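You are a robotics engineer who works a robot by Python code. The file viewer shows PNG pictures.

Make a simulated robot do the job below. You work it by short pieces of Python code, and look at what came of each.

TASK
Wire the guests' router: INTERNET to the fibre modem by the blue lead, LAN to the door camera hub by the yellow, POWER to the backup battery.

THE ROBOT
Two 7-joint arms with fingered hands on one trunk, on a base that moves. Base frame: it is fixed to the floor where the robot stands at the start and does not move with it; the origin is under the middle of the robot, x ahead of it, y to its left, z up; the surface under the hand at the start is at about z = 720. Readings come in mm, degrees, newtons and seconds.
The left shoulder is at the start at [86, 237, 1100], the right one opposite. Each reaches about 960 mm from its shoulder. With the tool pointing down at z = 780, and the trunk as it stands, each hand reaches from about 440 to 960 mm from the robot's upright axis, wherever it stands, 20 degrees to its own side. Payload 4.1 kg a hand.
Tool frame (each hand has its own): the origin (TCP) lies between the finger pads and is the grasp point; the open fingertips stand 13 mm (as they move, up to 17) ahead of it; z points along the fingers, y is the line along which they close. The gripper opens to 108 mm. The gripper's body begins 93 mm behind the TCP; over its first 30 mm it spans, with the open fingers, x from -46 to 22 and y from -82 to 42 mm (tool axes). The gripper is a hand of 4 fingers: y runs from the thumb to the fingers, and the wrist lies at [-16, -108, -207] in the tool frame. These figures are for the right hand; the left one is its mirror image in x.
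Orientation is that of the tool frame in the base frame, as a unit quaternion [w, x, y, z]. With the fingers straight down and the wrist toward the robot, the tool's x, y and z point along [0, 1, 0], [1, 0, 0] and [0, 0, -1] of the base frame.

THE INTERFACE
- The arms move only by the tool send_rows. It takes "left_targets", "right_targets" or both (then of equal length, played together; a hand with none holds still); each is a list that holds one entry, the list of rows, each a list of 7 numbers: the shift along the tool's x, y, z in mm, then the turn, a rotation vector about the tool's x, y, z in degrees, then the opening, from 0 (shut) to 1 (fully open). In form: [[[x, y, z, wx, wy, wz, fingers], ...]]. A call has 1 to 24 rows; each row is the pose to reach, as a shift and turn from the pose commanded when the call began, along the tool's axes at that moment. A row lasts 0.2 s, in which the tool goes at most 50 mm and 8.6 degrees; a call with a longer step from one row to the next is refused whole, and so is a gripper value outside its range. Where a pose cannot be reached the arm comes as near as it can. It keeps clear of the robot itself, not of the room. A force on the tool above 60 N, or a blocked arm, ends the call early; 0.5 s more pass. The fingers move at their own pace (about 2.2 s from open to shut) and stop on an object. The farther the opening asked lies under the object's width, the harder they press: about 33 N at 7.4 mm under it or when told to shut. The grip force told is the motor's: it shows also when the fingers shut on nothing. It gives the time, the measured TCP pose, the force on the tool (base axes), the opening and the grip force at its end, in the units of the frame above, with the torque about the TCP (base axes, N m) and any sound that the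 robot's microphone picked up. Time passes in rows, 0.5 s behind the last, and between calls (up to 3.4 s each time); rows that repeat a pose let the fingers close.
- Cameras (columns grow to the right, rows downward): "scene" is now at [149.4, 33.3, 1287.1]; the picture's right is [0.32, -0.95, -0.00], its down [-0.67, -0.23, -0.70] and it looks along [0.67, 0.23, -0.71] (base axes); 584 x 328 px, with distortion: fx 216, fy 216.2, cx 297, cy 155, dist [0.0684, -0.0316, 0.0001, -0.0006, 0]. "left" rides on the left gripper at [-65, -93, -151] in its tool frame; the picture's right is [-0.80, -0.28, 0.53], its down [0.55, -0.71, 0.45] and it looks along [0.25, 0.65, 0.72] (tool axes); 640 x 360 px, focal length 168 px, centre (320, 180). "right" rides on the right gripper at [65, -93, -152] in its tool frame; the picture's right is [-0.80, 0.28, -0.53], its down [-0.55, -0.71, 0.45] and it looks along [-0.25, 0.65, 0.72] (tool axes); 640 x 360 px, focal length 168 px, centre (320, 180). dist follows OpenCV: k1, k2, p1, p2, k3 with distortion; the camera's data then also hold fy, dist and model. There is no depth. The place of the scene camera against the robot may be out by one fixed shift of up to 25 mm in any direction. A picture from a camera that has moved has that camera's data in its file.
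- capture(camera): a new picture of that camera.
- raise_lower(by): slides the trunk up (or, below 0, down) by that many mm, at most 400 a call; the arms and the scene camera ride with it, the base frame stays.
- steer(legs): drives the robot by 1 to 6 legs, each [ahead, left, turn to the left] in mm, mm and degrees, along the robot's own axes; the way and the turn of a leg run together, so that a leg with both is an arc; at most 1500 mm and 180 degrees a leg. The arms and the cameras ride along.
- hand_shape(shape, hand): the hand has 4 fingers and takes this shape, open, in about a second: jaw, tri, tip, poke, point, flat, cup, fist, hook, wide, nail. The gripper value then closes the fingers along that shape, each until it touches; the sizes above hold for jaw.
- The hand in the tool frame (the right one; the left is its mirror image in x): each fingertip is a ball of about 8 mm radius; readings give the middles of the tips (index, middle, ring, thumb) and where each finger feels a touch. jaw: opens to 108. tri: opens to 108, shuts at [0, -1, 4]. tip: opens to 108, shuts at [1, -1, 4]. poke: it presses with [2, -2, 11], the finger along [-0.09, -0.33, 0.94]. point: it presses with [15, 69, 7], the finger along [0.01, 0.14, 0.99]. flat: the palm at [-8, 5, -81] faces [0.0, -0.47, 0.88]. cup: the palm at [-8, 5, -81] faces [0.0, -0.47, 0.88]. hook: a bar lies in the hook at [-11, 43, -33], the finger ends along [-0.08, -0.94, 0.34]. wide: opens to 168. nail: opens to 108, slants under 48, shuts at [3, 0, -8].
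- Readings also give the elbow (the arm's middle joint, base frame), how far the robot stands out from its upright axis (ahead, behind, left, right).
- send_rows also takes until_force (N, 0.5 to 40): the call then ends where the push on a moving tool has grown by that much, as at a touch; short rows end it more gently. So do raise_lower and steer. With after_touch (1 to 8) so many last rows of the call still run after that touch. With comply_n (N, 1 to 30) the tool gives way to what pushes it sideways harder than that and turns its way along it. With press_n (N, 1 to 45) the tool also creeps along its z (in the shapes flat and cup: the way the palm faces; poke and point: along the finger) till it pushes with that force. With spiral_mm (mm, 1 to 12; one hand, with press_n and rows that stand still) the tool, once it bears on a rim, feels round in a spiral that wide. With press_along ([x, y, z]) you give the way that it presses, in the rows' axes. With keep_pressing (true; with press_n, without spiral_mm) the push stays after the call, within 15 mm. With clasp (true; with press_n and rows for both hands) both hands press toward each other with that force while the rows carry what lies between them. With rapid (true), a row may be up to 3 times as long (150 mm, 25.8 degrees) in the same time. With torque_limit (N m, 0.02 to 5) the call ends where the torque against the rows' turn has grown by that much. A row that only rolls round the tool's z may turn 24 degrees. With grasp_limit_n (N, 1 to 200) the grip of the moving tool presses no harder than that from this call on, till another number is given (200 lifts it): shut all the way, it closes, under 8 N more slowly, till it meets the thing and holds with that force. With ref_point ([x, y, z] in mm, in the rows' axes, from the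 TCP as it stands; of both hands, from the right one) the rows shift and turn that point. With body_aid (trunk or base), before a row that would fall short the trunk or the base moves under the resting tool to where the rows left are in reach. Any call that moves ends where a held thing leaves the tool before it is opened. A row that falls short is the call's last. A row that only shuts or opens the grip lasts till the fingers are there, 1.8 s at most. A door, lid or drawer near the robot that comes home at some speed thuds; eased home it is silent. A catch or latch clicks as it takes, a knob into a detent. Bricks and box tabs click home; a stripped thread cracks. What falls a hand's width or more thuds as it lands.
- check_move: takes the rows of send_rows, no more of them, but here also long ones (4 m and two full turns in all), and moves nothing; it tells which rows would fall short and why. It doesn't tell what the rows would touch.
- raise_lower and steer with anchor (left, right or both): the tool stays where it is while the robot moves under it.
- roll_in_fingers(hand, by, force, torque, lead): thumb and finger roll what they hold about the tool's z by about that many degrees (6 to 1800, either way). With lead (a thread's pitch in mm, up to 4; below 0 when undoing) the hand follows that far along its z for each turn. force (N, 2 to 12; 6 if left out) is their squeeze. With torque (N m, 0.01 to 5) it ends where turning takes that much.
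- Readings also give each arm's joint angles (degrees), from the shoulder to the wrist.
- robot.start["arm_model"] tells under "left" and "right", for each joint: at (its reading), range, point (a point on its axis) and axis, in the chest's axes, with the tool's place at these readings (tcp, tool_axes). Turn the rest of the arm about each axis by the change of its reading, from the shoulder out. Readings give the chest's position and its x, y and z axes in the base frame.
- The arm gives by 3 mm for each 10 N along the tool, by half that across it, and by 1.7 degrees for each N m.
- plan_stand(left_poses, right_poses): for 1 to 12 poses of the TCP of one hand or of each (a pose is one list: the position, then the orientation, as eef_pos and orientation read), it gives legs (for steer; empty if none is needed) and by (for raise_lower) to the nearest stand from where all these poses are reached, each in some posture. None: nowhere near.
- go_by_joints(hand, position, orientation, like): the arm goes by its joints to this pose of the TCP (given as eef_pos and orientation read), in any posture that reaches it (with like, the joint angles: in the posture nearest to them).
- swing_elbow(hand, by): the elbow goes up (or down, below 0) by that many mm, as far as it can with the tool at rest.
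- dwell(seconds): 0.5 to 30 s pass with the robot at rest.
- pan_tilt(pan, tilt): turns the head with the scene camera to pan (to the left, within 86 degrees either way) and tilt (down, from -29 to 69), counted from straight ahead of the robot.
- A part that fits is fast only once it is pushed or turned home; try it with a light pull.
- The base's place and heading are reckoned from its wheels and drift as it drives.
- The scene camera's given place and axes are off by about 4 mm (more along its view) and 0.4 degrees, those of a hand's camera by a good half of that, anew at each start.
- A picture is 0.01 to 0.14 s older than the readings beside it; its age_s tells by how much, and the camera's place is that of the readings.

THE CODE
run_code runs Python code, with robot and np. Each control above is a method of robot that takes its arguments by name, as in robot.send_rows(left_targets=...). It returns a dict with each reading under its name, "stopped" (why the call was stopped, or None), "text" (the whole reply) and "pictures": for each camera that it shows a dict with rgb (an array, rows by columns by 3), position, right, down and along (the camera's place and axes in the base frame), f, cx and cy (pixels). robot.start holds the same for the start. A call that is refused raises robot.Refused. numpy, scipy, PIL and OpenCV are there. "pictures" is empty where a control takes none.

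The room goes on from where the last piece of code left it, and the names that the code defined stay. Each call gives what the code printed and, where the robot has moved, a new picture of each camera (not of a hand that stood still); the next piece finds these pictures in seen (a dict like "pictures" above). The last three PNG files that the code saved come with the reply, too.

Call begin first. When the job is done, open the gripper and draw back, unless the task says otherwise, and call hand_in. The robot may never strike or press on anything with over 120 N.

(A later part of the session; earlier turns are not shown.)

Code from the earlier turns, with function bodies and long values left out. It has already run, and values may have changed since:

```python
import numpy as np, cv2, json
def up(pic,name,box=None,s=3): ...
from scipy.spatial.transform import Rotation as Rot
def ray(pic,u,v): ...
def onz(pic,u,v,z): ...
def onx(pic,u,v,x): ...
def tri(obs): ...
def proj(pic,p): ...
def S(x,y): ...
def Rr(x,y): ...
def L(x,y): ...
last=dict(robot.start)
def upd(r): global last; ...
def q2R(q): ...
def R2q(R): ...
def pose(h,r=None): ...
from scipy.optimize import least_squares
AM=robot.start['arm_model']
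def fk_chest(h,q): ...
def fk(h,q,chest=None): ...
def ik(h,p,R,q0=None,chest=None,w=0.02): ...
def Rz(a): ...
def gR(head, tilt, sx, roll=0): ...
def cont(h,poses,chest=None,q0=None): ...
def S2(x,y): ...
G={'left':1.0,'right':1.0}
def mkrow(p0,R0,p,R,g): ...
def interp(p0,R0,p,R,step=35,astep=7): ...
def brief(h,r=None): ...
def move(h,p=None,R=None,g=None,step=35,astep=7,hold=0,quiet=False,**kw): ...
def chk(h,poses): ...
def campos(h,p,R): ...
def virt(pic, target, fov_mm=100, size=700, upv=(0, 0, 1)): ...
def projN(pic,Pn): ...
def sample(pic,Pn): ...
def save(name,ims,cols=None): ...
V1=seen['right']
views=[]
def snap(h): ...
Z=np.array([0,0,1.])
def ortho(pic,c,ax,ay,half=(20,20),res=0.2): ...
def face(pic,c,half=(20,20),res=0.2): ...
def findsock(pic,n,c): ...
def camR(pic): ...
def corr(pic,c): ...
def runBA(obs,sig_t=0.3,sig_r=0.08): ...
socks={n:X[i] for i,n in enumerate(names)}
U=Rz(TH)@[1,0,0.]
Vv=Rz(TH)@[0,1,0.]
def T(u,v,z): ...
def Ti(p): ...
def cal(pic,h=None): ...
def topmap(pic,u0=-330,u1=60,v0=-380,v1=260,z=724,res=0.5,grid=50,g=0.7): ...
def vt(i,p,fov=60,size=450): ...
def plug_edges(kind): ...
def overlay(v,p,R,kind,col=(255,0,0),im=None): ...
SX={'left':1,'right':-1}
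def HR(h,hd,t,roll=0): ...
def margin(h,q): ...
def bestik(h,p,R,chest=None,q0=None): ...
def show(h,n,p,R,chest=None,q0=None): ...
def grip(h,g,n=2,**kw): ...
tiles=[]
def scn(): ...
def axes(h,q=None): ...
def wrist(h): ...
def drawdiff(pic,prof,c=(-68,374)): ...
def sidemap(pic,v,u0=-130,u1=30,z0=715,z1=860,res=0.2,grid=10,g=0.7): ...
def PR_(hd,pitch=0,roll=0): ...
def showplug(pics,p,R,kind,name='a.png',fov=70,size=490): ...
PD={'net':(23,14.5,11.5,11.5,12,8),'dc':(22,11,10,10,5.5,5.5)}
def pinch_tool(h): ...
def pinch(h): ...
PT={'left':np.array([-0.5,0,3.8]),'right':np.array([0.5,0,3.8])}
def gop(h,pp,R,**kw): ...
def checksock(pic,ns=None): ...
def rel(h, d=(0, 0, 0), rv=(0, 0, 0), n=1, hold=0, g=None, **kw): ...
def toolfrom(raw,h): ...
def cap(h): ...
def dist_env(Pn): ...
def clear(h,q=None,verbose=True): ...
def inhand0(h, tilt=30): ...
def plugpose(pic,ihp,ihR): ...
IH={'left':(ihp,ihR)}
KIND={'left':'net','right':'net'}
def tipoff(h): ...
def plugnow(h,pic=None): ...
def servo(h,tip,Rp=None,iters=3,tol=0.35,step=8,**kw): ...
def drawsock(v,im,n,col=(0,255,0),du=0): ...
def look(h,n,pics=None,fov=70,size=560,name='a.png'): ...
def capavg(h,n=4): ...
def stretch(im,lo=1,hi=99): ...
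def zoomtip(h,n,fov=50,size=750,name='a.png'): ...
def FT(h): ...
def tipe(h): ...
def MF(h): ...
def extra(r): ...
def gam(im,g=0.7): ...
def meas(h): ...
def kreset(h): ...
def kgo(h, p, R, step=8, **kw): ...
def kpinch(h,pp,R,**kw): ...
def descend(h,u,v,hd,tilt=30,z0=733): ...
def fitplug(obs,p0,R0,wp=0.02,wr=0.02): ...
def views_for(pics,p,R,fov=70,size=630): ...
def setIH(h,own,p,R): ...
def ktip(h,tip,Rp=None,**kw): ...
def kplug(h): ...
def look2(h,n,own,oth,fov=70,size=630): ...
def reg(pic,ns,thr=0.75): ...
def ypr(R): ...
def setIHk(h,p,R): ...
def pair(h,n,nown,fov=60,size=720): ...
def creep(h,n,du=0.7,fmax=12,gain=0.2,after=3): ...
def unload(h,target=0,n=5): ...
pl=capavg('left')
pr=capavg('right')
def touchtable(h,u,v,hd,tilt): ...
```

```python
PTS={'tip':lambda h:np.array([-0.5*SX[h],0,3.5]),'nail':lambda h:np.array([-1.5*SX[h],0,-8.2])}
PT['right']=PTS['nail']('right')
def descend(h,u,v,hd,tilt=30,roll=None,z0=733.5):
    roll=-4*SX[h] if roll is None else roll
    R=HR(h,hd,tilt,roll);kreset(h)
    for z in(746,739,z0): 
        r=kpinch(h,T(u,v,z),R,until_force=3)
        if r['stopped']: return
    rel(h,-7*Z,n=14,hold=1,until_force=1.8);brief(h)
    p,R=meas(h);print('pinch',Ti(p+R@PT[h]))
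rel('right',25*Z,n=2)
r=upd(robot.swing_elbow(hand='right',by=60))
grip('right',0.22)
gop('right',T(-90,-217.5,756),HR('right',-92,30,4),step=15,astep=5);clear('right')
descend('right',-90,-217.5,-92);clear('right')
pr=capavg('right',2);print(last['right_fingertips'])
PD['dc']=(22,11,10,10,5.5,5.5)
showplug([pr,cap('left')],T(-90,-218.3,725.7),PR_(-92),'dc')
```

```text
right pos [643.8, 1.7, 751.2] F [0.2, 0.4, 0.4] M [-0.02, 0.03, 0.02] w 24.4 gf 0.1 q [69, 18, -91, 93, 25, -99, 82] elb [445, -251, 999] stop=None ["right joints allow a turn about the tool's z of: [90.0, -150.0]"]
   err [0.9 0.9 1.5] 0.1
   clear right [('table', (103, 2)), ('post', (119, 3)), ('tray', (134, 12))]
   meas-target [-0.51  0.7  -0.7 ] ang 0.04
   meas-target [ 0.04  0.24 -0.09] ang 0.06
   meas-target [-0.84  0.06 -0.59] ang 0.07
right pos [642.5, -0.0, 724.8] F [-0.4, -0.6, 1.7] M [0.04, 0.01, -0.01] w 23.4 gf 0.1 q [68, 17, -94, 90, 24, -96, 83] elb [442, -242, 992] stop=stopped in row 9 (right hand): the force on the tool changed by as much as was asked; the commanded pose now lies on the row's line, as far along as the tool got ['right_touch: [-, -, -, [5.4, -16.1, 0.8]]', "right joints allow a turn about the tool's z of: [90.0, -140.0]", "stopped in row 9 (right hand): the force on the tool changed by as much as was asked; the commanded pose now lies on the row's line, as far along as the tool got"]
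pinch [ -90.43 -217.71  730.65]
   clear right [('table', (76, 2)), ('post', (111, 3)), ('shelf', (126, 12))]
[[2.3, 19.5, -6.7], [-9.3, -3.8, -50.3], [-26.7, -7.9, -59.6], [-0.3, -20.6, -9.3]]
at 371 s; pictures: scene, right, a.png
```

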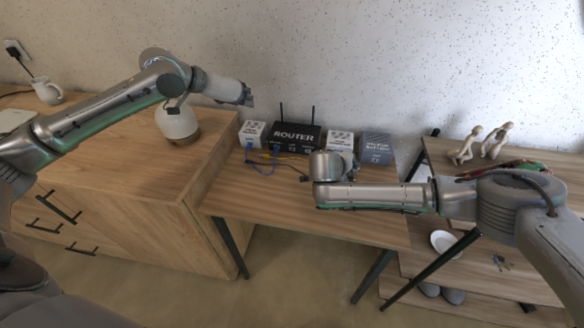

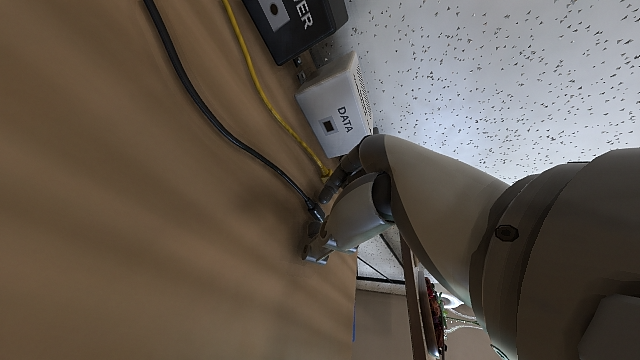

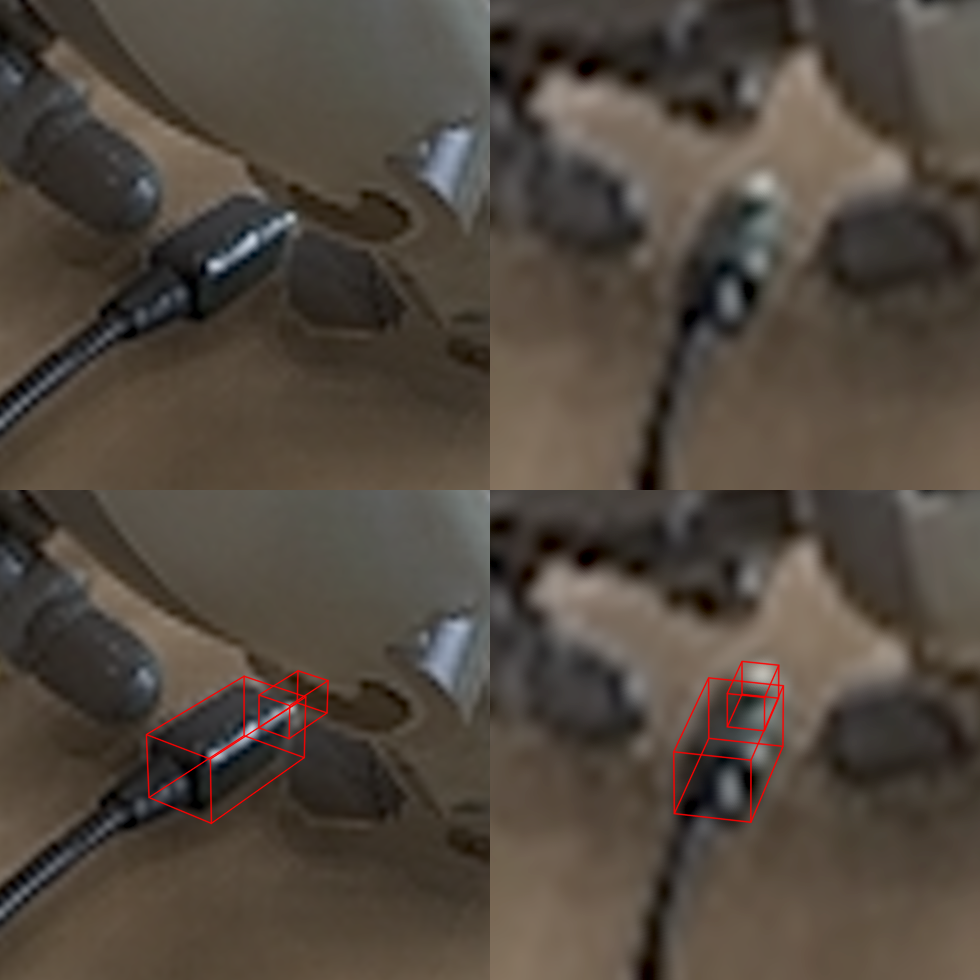

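```python
def closepress(h,lim=10,pn=3):
    p,R=pose(h);G[h]=0.0
    r=upd(robot.send_rows(**{h+'_targets':[[[0,0,0,0,0,0,0.0]]*6]},press_n=pn,press_along=[float(x) for x in R.T@-Z],grasp_limit_n=lim))
    brief(h);print(last[h+'_fingertips'],Ti(pinch(h)))
closepress('right',10)
pr0=capavg('right',2)
rel('right',10*Z,n=3,hold=2,grasp_limit_n=25);brief('right');print(last['right_fingertips'])
pr=capavg('right',2);pl=capavg('left',3)
IH['right']=inhand0('right');KIND['right']='dc'
def inhand0(h,tilt=30,dz=-3.3):
    R0=gR(0,tilt,SX[h],-4*SX[h]);return PT[h]+R0.T@np.array([0.5,0,dz]),R0.T
IH['right']=inhand0('right',dz=-4.3)
p,R,t=plugnow('right',pr)
showplug([pr,pl],p,R,'dc')
```

```text
right pos [642.5, 1.7, 723.8] F [-0.2, -0.7, 2.9] M [0.0, -0.01, 0.0] w 10.0 gf 9.5 q [68, 17, -94, 90, 24, -96, 83] elb [446, -248, 988] stop=None ['right_touch: [[4.6, 5.3, -7.0], -, -, [2.0, -5.3, -8.2]]', "right joints allow a turn about the tool's z of: [80.0, -140.0]"]
[[2.8, 11.3, -7.8], [-9.3, -3.8, -62.1], [-26.6, -5.2, -71.3], [2.3, -12.2, -9.3]] [ -90.67 -215.46  729.88]
right pos [641.4, 1.4, 732.1] F [-0.2, 0.9, -0.7] M [-0.04, 0.03, 0.01] w 8.3 gf 10.8 q [68, 17, -93, 91, 24, -97, 82] elb [446, -248, 995] stop=None ['right_touch: [[1.8, 5.3, -7.9], -, -, [1.0, -5.9, -8.1]]', "right joints allow a turn about the tool's z of: [90.0, -140.0]"]
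[[2.8, 11.3, -7.8], [-8.9, -3.0, -63.7], [-28.8, -4.1, -71.1], [1.7, -11.9, -9.1]]
at 375 s; pictures: scene, right, a.png
```

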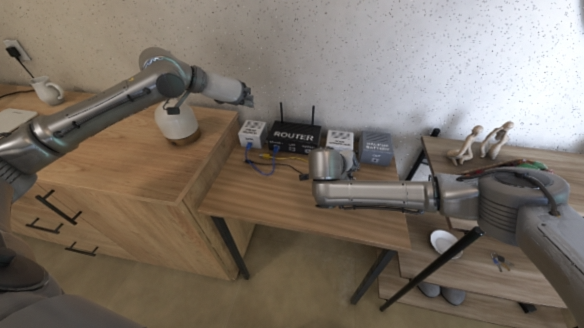

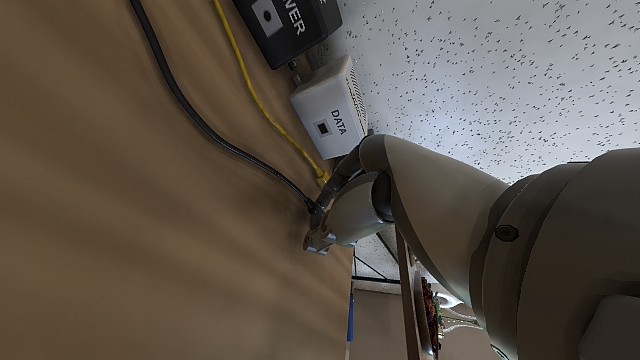

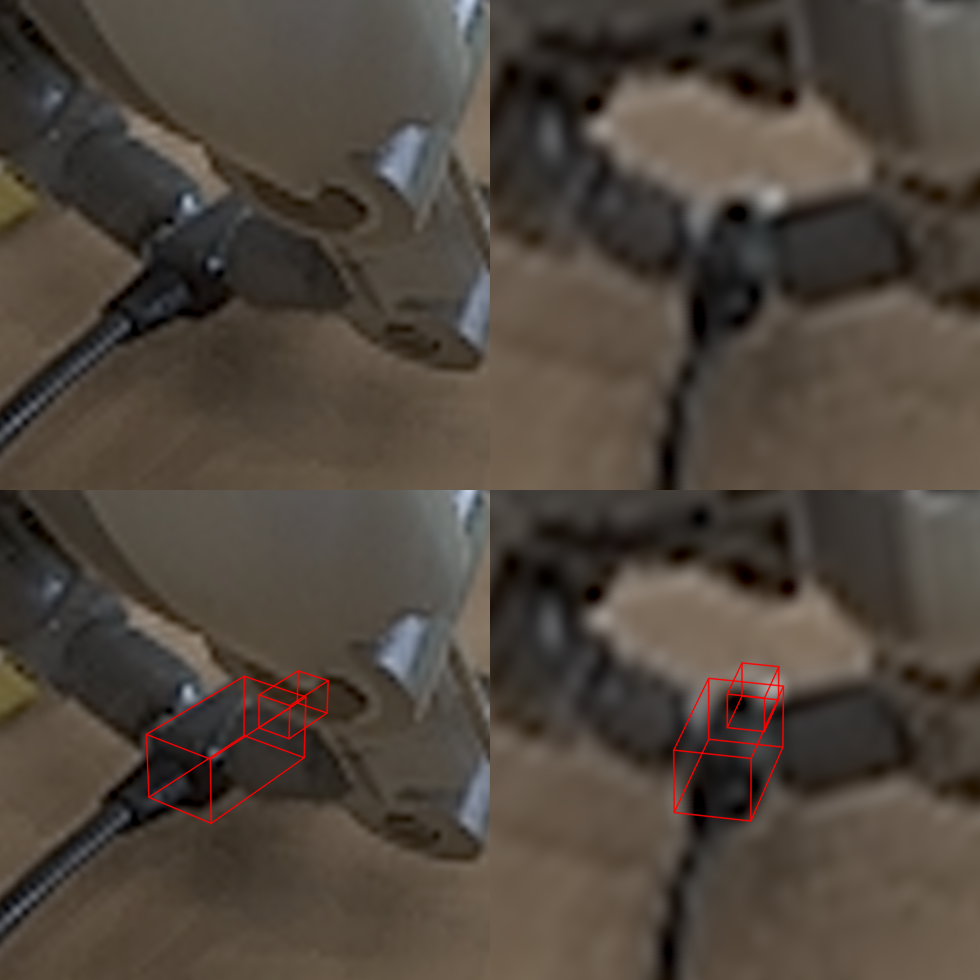

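```python
for u,v in[(-100,-280),(-130,-335)]:
    gop('right',T(u,v,740),HR('right',-95,30,4),step=8,until_force=5);clear('right')
save('a.png',topmap(cap('left')))
```

```text
right pos [640.5, -62.3, 733.2] F [0.9, 0.9, 0.4] M [0.01, 0.01, -0.02] w 8.8 gf 11.0 q [66, 25, -92, 97, 23, -98, 83] elb [438, -301, 997] stop=None ['right_touch: [[2.3, 5.3, -7.5], -, -, [0.9, -6.3, -9.0]]', "right joints allow a turn about the tool's z of: [110.0, -160.0]"]
   err [-0.2  0.2 -0.5] 0.2
   clear right [('table', (85, 2)), ('post', (89, 12)), ('tray', (108, 12))]
right pos [618.0, -120.8, 734.1] F [0.4, 0.3, -0.2] M [-0.03, -0.01, 0.01] w 8.7 gf 11.1 q [63, 34, -93, 107, 20, -99, 84] elb [426, -359, 998] stop=None ['right_touch: [[2.9, 5.9, -8.7], -, -, [1.3, -6.1, -8.5]]', "right joints allow a turn about the tool's z of: [80.0, -250.0]"]
   err [0.  0.1 0.4] 0.1
   clear right [('post', (78, 12)), ('table', (86, 2)), ('shelf', (111, 9))]
at 381 s; pictures: scene, right, a.png
```

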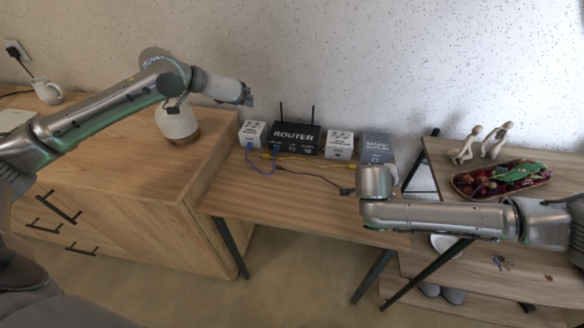

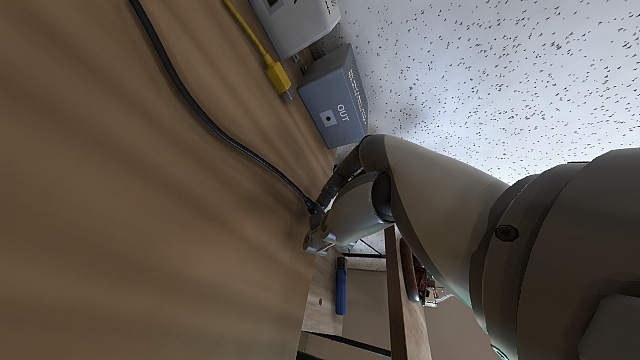

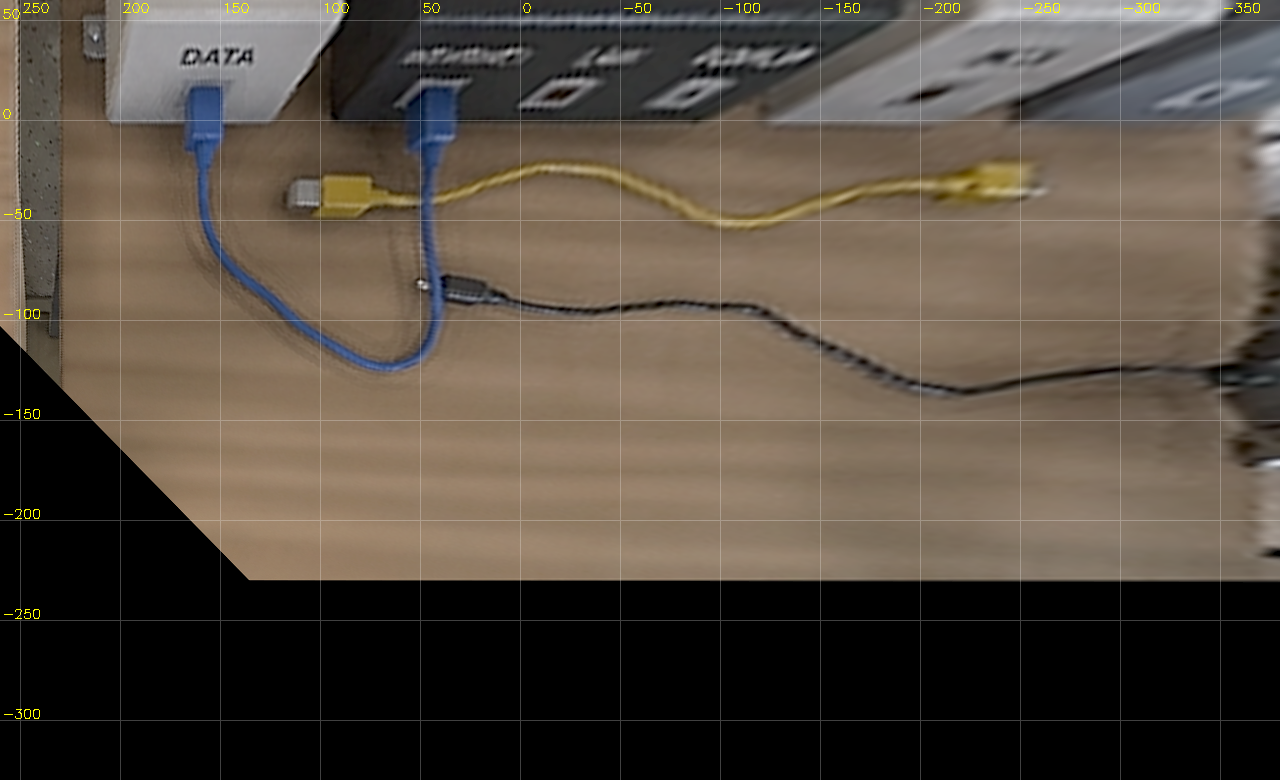

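```python
for u,v in[(-180,-358),(-235,-358)]:
    gop('right',T(u,v,740),HR('right',-98,30,4),step=8,until_force=5);clear('right')
gop('right',T(-238,-335,738),HR('right',-95,30,4),step=8,until_force=5);clear('right')
def putdown(h,g=0.22):
    rel(h,-12*Z,n=20,until_force=1.8);brief(h)
    rel(h,0.7*Z,n=1)
    grip(h,g,n=2);rel(h,30*Z,n=4);brief(h)
putdown('right')
save('a.png',topmap(cap('left')))
```

```text
right pos [572.2, -150.7, 734.1] F [0.5, -0.4, -1.0] M [0.0, 0.0, -0.03] w 8.8 gf 10.8 q [60, 38, -94, 116, 18, -105, 89] elb [408, -392, 993] stop=None ['right_touch: [[3.0, 5.9, -7.8], -, -, [1.0, -5.2, -8.7]]', "right joints allow a turn about the tool's z of: [70.0, -260.0]"]
   err [ 1.1 -0.6  0.4] 0.3
   clear right [('post', (84, 12)), ('table', (85, 2)), ('shelf', (121, 12))]
right pos [516.3, -154.4, 732.0] F [-0.1, -0.9, -0.5] M [-0.04, 0.05, -0.01] w 8.8 gf 11.4 q [57, 38, -96, 124, 16, -112, 93] elb [396, -400, 981] stop=None ['right_touch: [[3.4, 5.5, -8.0], -, -, [1.6, -4.7, -8.4]]', "right joints allow a turn about the tool's z of: [50.0, -280.0]"]
   err [-0.2  2.8 -1.7] 0.2
   clear right [('table', (88, 2)), ('post', (92, 12)), ('shelf', (130, 12))]
right pos [511.6, -137.4, 731.9] F [-0.4, 0.4, 0.0] M [0.0, 0.03, 0.01] w 8.8 gf 11.0 q [58, 36, -97, 124, 15, -112, 92] elb [398, -389, 973] stop=None ['right_touch: [[3.7, 6.1, -7.4], -, -, [1.4, -5.1, -7.4]]', "right joints allow a turn about the tool's z of: [50.0, -280.0]"]
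   err [ 0.7 -2.7  0.2] 0.3
   clear right [('post', (88, 12)), ('table', (91, 2)), ('shelf', (126, 12))]
right pos [510.5, -138.3, 722.7] F [0.4, -0.2, -0.5] M [0.0, 0.03, -0.02] w 8.1 gf 11.2 q [57, 36, -98, 123, 14, -112, 92] elb [400, -387, 970] stop=stopped in row 19 (right hand): the force on the tool changed by as much as was asked; the commanded pose now lies on the row's line, as far along as the tool got ['right_touch: [[1.5, 5.9, -8.7], -, -, [0.8, -5.5, -8.4]]', "right joints allow a turn about the tool's z of: [10.0, -280.0]", "stopped in row 19 (right hand): the force on the tool changed by as much as was asked; the commanded pose now lies on the row's line, as far along as the tool got"]
right pos [510.9, -136.8, 754.8] F [0.2, 0.3, 0.2] M [0.0, 0.01, 0.0] w 24.8 gf 0.1 q [58, 37, -95, 127, 16, -114, 91] elb [402, -389, 979] stop=None ["right joints allow a turn about the tool's z of: [0.0, -280.0]"]
at 395 s; pictures: scene, right, a.png
```

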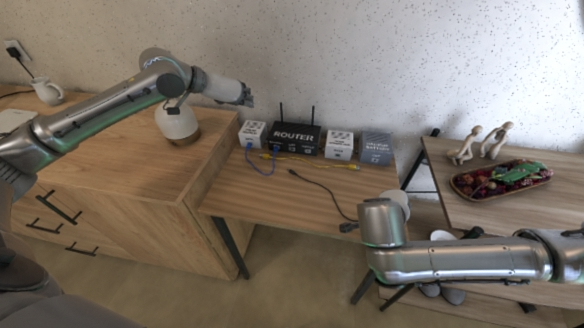

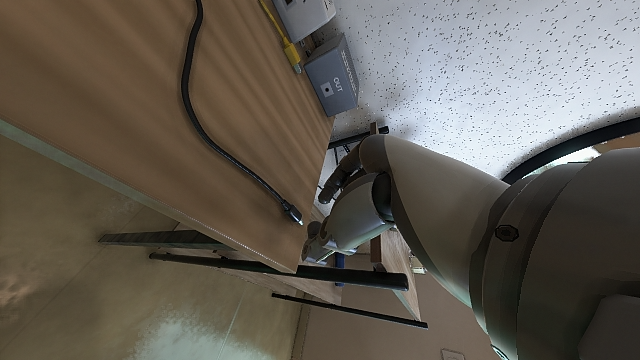

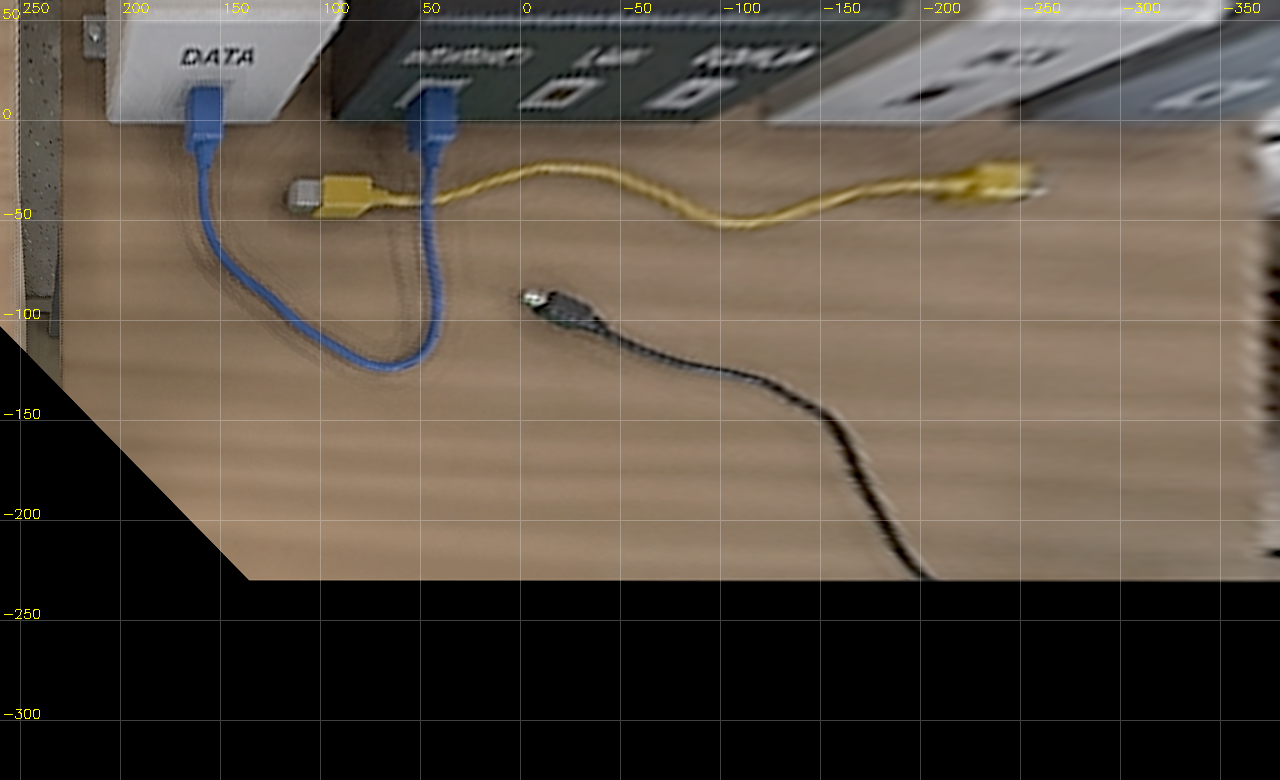

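```python
move('right',T(-190,-320,830),HR('right',-70,30));clear('right')
move('right',T(-90,-300,880),HR('right',-20,35));clear('right')
upd(robot.hand_shape(shape='nail',hand='left'));grip('left',0.22);print(last['left_fingertips'],last['left_width'])
PT['left']=PTS['nail']('left');KIND['left']='dc'
move('left',T(-80,60,880),HR('left',30,30));clear('left')
gop('left',T(-95,-20,790),HR('left',68,30,-4),astep=6);clear('left')
pl=capavg('left',2);pr=capavg('right',2)
showplug([pl,pr],T(-95,-20,725.7),PR_(68),'dc')
```

```text
right pos [558.3, -109.5, 827.5] F [-0.2, 0.8, -0.5] M [0.01, -0.01, 0.02] w 24.8 gf 0.0 q [70, 45, -93, 131, 21, -94, 70] elb [424, -413, 1070] stop=None ["right joints allow a turn about the tool's z of: [30.0, -260.0]"]
   err [ 2.4 -1.2 -2.5] 0.4
   clear right [('post', (160, 9)), ('table', (188, 2)), ('tray', (193, 12))]
right pos [650.3, -75.1, 880.1] F [-0.1, -0.7, 0.0] M [0.04, -0.03, 0.02] w 24.8 gf 0.1 q [79, 57, -97, 120, 24, -37, 28] elb [400, -461, 1157] stop=None ["right joints allow a turn about the tool's z of: [160.0, -40.0]"]
   err [-2.2  0.6  0.1] 0.2
   clear right [('tray', (170, 2)), ('post', (172, 6)), ('shelf', (182, 2))]
[[-2.2, 19.6, -7.8], [9.3, -4.1, -50.9], [26.6, -7.9, -58.5], [-0.2, -19.6, -9.5]] 23.4
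left pos [616.4, 280.4, 878.0] F [0.6, 0.1, -0.1] M [0.0, 0.01, 0.02] w 23.6 gf 0.0 q [26, 53, -27, 129, 37, -73, -6] elb [242, 522, 936] stop=None ["left joints allow a turn about the tool's z of: [240.0, -160.0]"]
   err [ 0.1 -2.2 -2. ] 0.2
   clear left [('cab', (103, 3)), ('table', (195, 12)), ('diff', (201, 12))]
left pos [614.4, 209.0, 787.2] F [-0.5, 0.3, -0.3] M [-0.01, -0.01, -0.01] w 23.6 gf 0.1 q [25, 27, -42, 115, -9, -93, 25] elb [262, 384, 829] stop=None ["left joints allow a turn about the tool's z of: [200.0, -100.0]"]
   err [0.9 2.5 3.5] 0.4
   clear left [('cab', (47, 3)), ('table', (85, 12)), ('dev', (208, 4))]
at 406 s; pictures: scene, right, left, a.png
```

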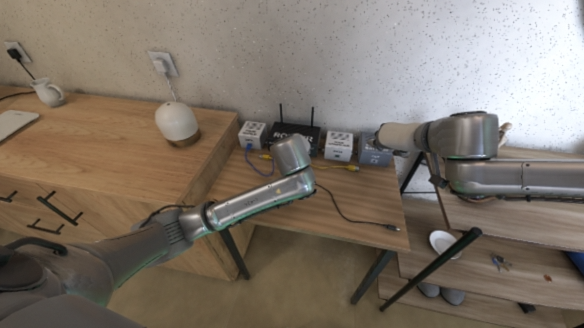

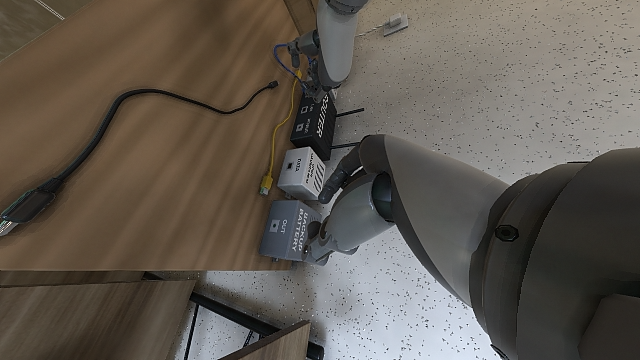

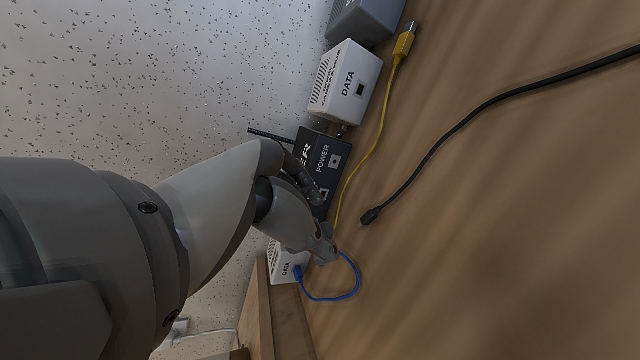

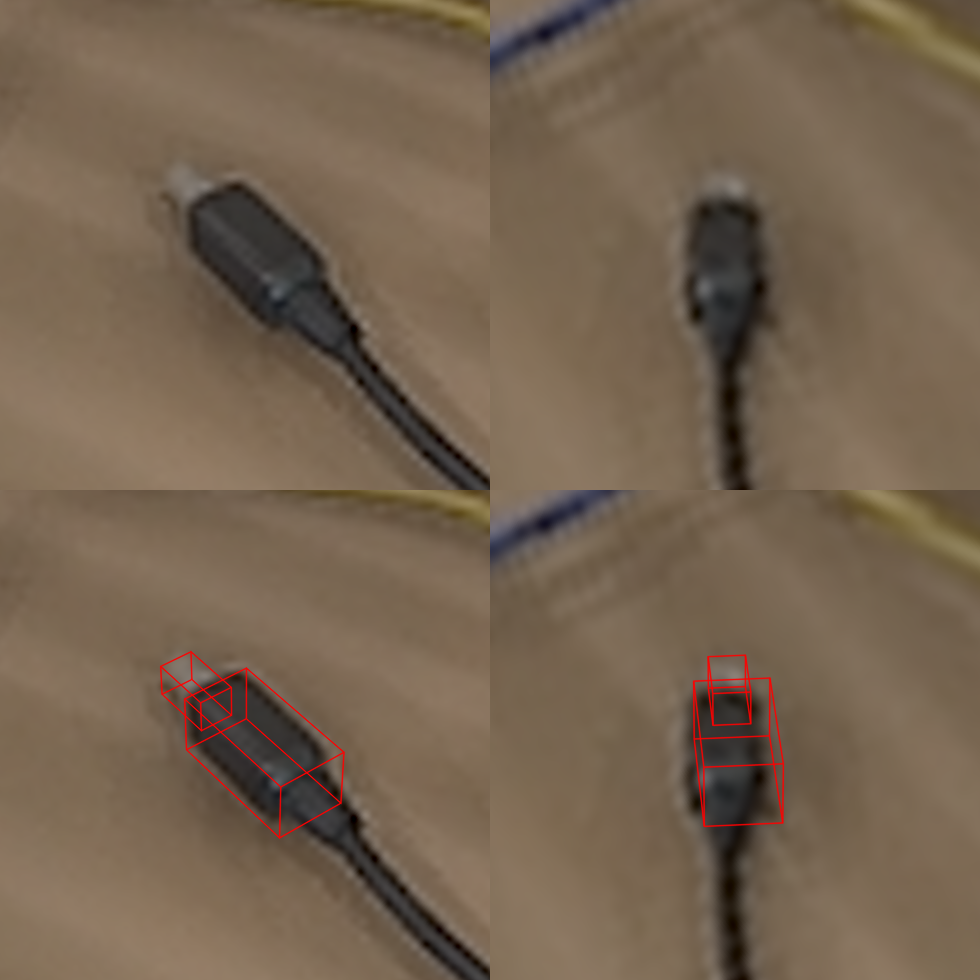

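```python
def elbow(h,z):
    r=upd(robot.swing_elbow(hand=h,by=z-last[h+'_elbow'][2]));print('   elbow',np.round(last[h+'_elbow']),np.round(last[h+'_joint angles']),extra(r));clear(h)
elbow('left',1010)
gop('left',T(-96,-19.5,756),HR('left',65,30,-4),step=15);clear('left')
descend('left',-96,-19.5,65);clear('left')
pl=capavg('left',2);pr=capavg('right',2);print(last['left_fingertips'])
showplug([pl,pr],T(-96,-19,725.7),PR_(65),'dc')
```

```text
elbow [ 363.  470. 1012.] [ 54.  51. -82. 120.  11. -89.  66.] []
   clear left [('cab', (118, 11)), ('table', (137, 2)), ('diff', (170, 3))]
left pos [613.8, 206.0, 747.2] F [-0.6, -0.5, 0.2] M [0.0, 0.01, -0.01] w 23.6 gf 0.0 q [52, 50, -85, 116, 7, -83, 66] elb [355, 470, 996] stop=None ["left joints allow a turn about the tool's z of: [200.0, -50.0]"]
   err [ 1.1 -0.7 -2.5] 0.3
   clear left [('cab', (95, 11)), ('table', (100, 2)), ('diff', (169, 3))]
   meas-target [ 0.03  0.42 -0.31] ang 0.36
   meas-target [-0.93  0.09  0.33] ang 0.08
   meas-target [-0.97  0.75  0.15] ang 0.12
left pos [611.0, 205.8, 725.1] F [-0.5, 0.3, 0.0] M [-0.01, 0.02, 0.02] w 23.5 gf 0.1 q [50, 48, -86, 114, 4, -82, 67] elb [350, 467, 981] stop=stopped in row 8 (left hand): the force on the tool changed by as much as was asked; the commanded pose now lies on the row's line, as far along as the tool got ["left joints allow a turn about the tool's z of: [260.0, -110.0]", "stopped in row 8 (left hand): the force on the tool changed by as much as was asked; the commanded pose now lies on the row's line, as far along as the tool got"]
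pinch [-97.58 -19.82 731.37]
   clear left [('table', (75, 2)), ('cab', (79, 11)), ('diff', (168, 3))]
[[-2.2, 19.6, -7.8], [9.3, -4.1, -50.9], [27.1, -8.3, -60.1], [-0.2, -19.6, -9.5]]
at 414 s; pictures: scene, left, a.png
```

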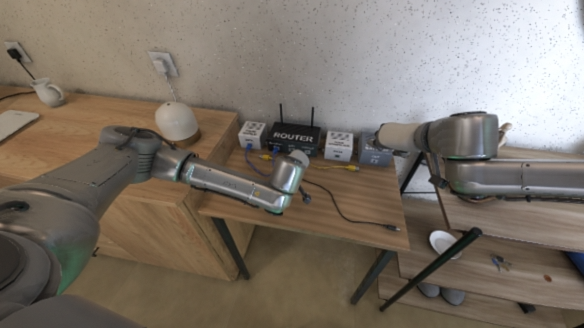

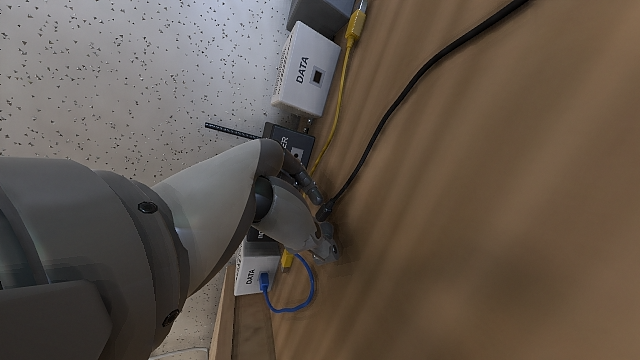

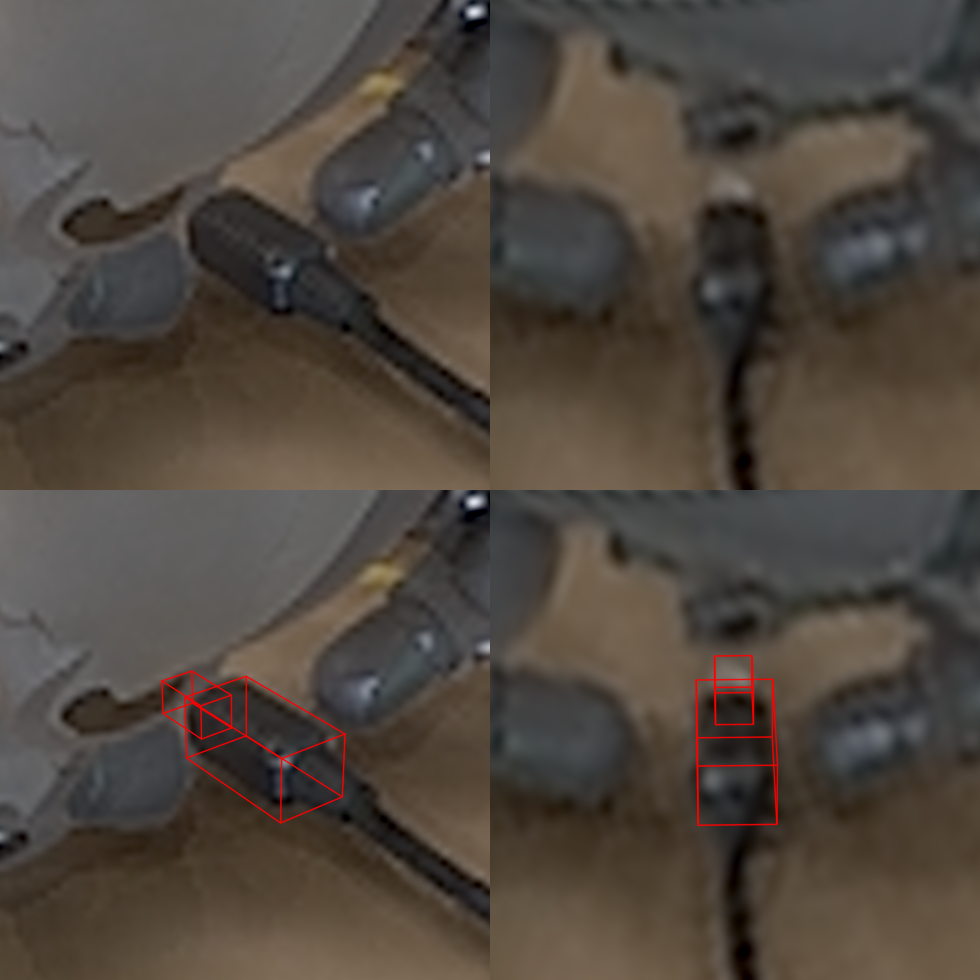

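```python
closepress('left',10)
rel('left',10*Z,n=3,hold=1,grasp_limit_n=25);brief('left')
gop('left',T(-160,5,741),HR('left',72,30,-4),step=8,astep=4,until_force=5);clear('left')
gop('left',T(-210,65,741),HR('left',82,30,-4),step=8,astep=4,until_force=5);clear('left')
save('a.png',topmap(cap('right')))
```

```text
left pos [610.7, 205.9, 724.7] F [-0.1, -0.4, 3.2] M [-0.01, 0.01, 0.0] w 8.3 gf 9.9 q [50, 48, -86, 114, 4, -82, 67] elb [348, 467, 979] stop=None ['left_touch: [[-4.0, 6.1, -5.9], -, -, [-2.2, -6.9, -7.7]]', "left joints allow a turn about the tool's z of: [260.0, -110.0]"]
[[-2.4, 10.3, -7.7], [9.4, -2.6, -64.2], [26.9, -5.4, -71.1], [-1.7, -13.1, -8.1]] [-99.46 -19.8  730.41]
left pos [611.3, 206.3, 731.5] F [0.2, 0.4, 0.6] M [0.02, 0.0, -0.01] w 8.3 gf 11.0 q [50, 49, -85, 115, 5, -83, 66] elb [348, 467, 983] stop=None ['left_touch: [[-1.6, 6.0, -8.3], -, -, [-0.7, -6.8, -8.2]]', "left joints allow a turn about the tool's z of: [260.0, -110.0]"]
left pos [544.8, 223.5, 735.9] F [0.4, -0.4, -0.8] M [0.0, -0.02, 0.03] w 7.7 gf 11.5 q [45, 51, -85, 124, 2, -95, 72] elb [328, 486, 968] stop=None ['left_touch: [[-3.1, 5.7, -8.2], -, -, [-0.8, -7.0, -8.2]]', "left joints allow a turn about the tool's z of: [280.0, -30.0]"]
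   err [-0.7  0.4  1.2] 0.5
   clear left [('cab', (74, 11)), ('table', (87, 2)), ('diff', (177, 3))]
left pos [486.0, 275.2, 733.9] F [0.3, 0.2, -0.6] M [0.01, 0.01, 0.03] w 7.7 gf 10.9 q [39, 55, -85, 131, -1, -104, 78] elb [286, 512, 962] stop=None ['left_touch: [[-4.0, 4.1, -8.0], -, -, [-0.7, -8.0, -7.6]]', "left joints allow a turn about the tool's z of: [300.0, -10.0]"]
   err [-1.3 -1.1 -0.8] 0.1
   clear left [('cab', (74, 12)), ('table', (92, 2)), ('diff', (201, 3))]
at 424 s; pictures: scene, left, a.png
```

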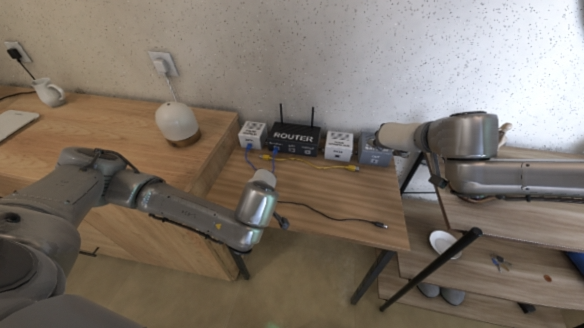

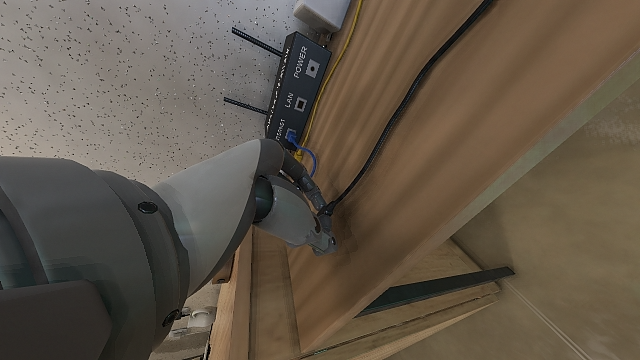

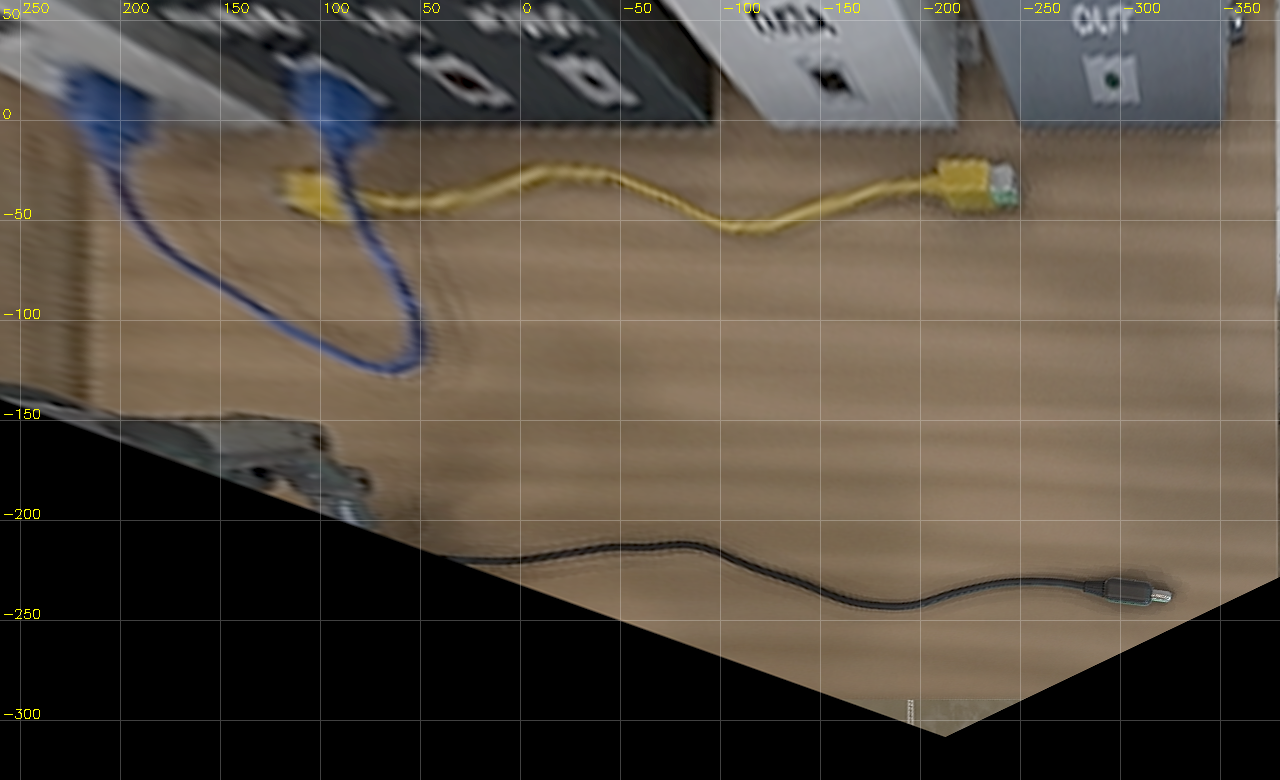

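```python
putdown('left')
move('left',T(-170,80,830),HR('left',60,30));elbow('left',1020)
move('left',T(-70,60,880),HR('left',20,35));clear('left')
upd(robot.hand_shape(shape='tip',hand='right'));PT['right']=PTS['tip']('right');grip('right',0.08)
Rs=HR('right',0,45,4)
gop('right',T(-50,-185,800),Rs,astep=6);clear('right')
```

```text
left pos [488.2, 276.7, 722.9] F [-0.2, -0.3, 0.5] M [-0.02, 0.04, 0.0] w 7.8 gf 11.4 q [39, 55, -86, 130, -1, -103, 79] elb [289, 512, 963] stop=stopped in row 20 (left hand): the force on the tool changed by as much as was asked; the commanded pose now lies on the row's line, as far along as the tool got ['left_touch: [[-3.2, 5.1, -8.0], -, -, [-1.1, -6.6, -7.5]]', "left joints allow a turn about the tool's z of: [300.0, -90.0]", "stopped in row 20 (left hand): the force on the tool changed by as much as was asked; the commanded pose now lies on the row's line, as far along as the tool got"]
left pos [487.3, 276.1, 755.3] F [0.4, 0.7, 0.9] M [0.04, 0.02, 0.02] w 24.8 gf 0.0 q [40, 56, -83, 134, 2, -106, 77] elb [291, 517, 976] stop=None ["left joints allow a turn about the tool's z of: [300.0, -10.0]"]
left pos [524.2, 291.0, 826.3] F [-0.1, -0.7, -0.5] M [0.02, 0.02, 0.0] w 24.8 gf 0.0 q [48, 71, -80, 140, 11, -83, 60] elb [276, 564, 1069] stop=None ["left joints allow a turn about the tool's z of: [270.0, -40.0]"]
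   err [-0.3  0.1 -3.7] 0.3
   elbow [ 254.  565. 1024.] [ 37.  67. -66. 140.  11. -86.  51.] []
   clear left [('cab', (144, 10)), ('table', (189, 2)), ('diff', (224, 12))]
left pos [625.0, 281.3, 884.4] F [0.2, 0.0, -0.3] M [-0.03, -0.01, -0.02] w 24.8 gf 0.1 q [49, 78, -67, 128, 31, -41, 12] elb [255, 582, 1114] stop=None ["left joints allow a turn about the tool's z of: [240.0, -180.0]"]
   err [-1.2 -2.6  4.4] 0.1
   clear left [('cab', (202, 8)), ('diff', (228, 12)), ('table', (230, 2))]
right pos [673.8, 42.6, 803.4] F [0.8, 0.1, 0.1] M [0.03, -0.02, 0.0] w 8.4 gf 0.1 q [67, 40, -92, 100, 6, -20, 18] elb [422, -393, 1044] stop=None ["right joints allow a turn about the tool's z of: [90.0, -60.0]"]
   err [-1.6 -0.4  0.6] 0.2
   clear right [('post', (81, 9)), ('tray', (97, 8)), ('shelf', (103, 8))]
at 442 s; pictures: scene, right, left
```

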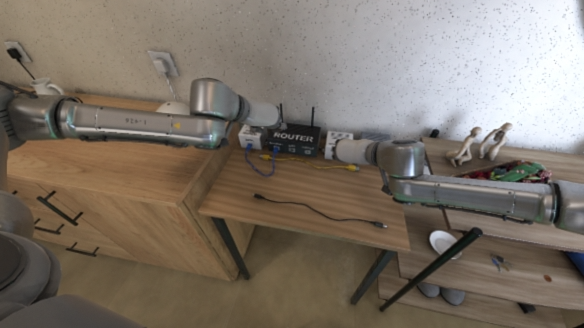

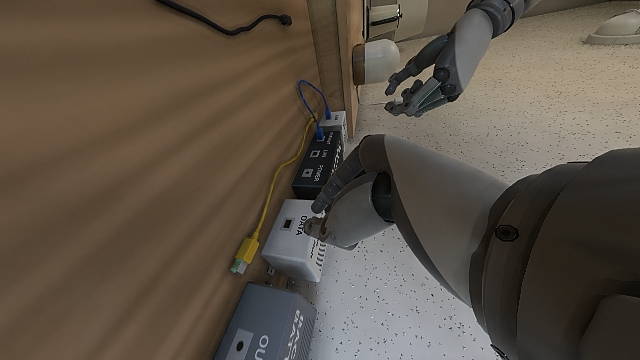

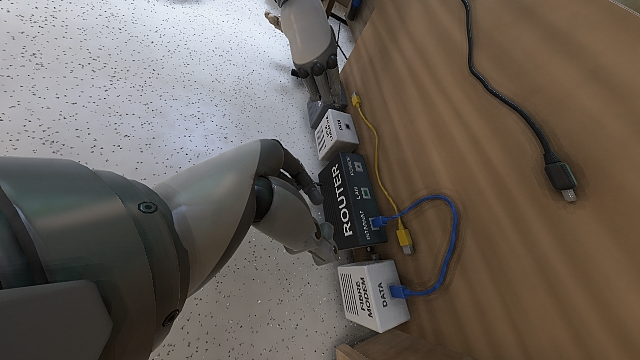

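```python
def ikelb(h,p,R,ez,q0,chest=None):
    rg=np.array(AM[h]['range'])
    def f(q):
        pp,RR,J=fk(h,q,chest);return np.r_[pp-p,Rot.from_matrix(RR@R.T).as_rotvec()*200,0.3*(J[3][2]-ez),0.002*(q-q0)]
    s=least_squares(f,np.clip(q0,rg[:,0]+1.1,rg[:,1]-1.1),bounds=(rg[:,0]+1,rg[:,1]-1));return s.x,np.linalg.norm(s.fun[:6])
def scan(h,p,R,q0=None,zs=(900,940,980,1020,1060,1100)):
    q=np.array(q0 if q0 is not None else [54,37,-55,95,60,-50,-30],float)
    for ez in zs:
        q,e=ikelb(h,p,R,ez,q);print(ez,q.round(0),round(e,1),end='');clear(h,q)
print('sweep');scan('right',T(-15,-185,733),Rs);print('sweep end');scan('right',T(-110,-185,733),Rs)
print('hub');scan('right',T(-13,-170,750),HR('right',0,30,4))
print('bat');scan('right',T(-10,-300,742),HR('right',0,38,4))
```

```text
sweep
900 [ 45.  26. -61.  89.  39. -30. -41.] 0.0   clear right [('post', (23, 12)), ('table', (45, 2)), ('shelf', (57, 12))]
940 [ 52.  30. -74.  87.  31. -22. -23.] 0.0   clear right [('post', (30, 12)), ('table', (45, 2)), ('shelf', (66, 9))]
980 [ 59.  32. -87.  84.  14. -13.   3.] 0.0   clear right [('post', (33, 10)), ('table', (45, 2)), ('shelf', (51, 9))]
1020 [ 66.  32. -95.  72. -52.  -0.  77.] 0.1   clear right [('tray', (16, 8)), ('table', (45, 2)), ('post', (49, 9))]
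1060 [  74.   31.  -99.   70. -103.   -0.  136.] 4.5   clear right [('table', (43, 2)), ('tray', (78, 7)), ('fig', (97, 8))]
1100 [  81.   29. -110.   69. -102.   -7.  145.] 0.0   clear right [('table', (45, 2)), ('tray', (97, 6)), ('dev', (99, 4))]
sweep end
900 [ 41.  34. -71. 105.  17. -32. -17.] 0.0   clear right [('table', (45, 2)), ('post', (60, 12)), ('shelf', (95, 12))]
940 [ 48.  37. -81. 103.   6. -26.   1.] 0.0   clear right [('table', (45, 2)), ('post', (55, 12)), ('shelf', (76, 8))]
980 [ 56.  39. -91. 100.  -7. -22.  22.] 0.0   clear right [('post', (35, 9)), ('table', (45, 2)), ('shelf', (58, 8))]
1020 [  64.   39. -101.   97.  -23.  -20.   46.] 0.0   clear right [('post', (28, 8)), ('table', (45, 2)), ('shelf', (46, 7))]
1060 [  72.   38. -110.   94.  -37.  -21.   68.] 0.0   clear right [('post', (42, 8)), ('table', (45, 2)), ('shelf', (53, 7))]
1100 [  80.   35. -120.   92.  -47.  -24.   87.] 0.0   clear right [('table', (45, 2)), ('tray', (56, 7)), ('post', (64, 7))]
hub
900 [ 47.  18. -47.  84.  56. -52. -53.] 0.0   clear right [('post', (45, 12)), ('shelf', (64, 12)), ('tray', (84, 12))]
940 [ 53.  24. -59.  84.  61. -42. -46.] 0.0   clear right [('post', (55, 12)), ('shelf', (81, 12)), ('tray', (81, 12))]
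980 [ 59.  28. -70.  85.  64. -34. -39.] 0.0   clear right [('post', (78, 12)), ('tray', (89, 12)), ('dev', (96, 4))]
1020 [ 66.  30. -82.  85.  65. -25. -32.] 0.0   clear right [('dev', (96, 4)), ('table', (99, 2)), ('post', (104, 12))]
1060 [ 73.  31. -94.  85.  63. -16. -21.] 0.0   clear right [('dev', (96, 4)), ('table', (99, 2)), ('tray', (124, 8))]
1100 [  81.   30. -111.   80.   32.   -1.   19.] 0.3   clear right [('tray', (95, 8)), ('dev', (97, 4)), ('table', (100, 2))]
bat
900 [ 40.  31. -43.  90.  64. -45. -66.] 0.0   clear right [('tray', (27, 0)), ('shelf', (33, 2)), ('post', (38, 12))]
940 [ 46.  37. -55.  90.  67. -35. -60.] 0.0   clear right [('tray', (27, 0)), ('shelf', (33, 2)), ('post', (59, 12))]
980 [ 53.  41. -67.  91.  69. -26. -54.] 0.0   clear right [('tray', (27, 0)), ('shelf', (33, 2)), ('fig', (60, 0))]
1020 [ 60.  44. -80.  91.  69. -17. -46.] 0.0   clear right [('tray', (27, 0)), ('shelf', (33, 2)), ('fig', (60, 0))]
1060 [ 68.  45. -95.  89.  56.  -6. -26.] 0.0   clear right [('tray', (27, 0)), ('shelf', (33, 2)), ('fig', (60, 0))]
1100 [  73.   44. -103.   88.   55.   -0.  -21.] 5.5   clear right [('tray', (28, 0)), ('shelf', (31, 2)), ('fig', (53, 0))]
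at 442 s; pictures: none, as the robot has not moved
```

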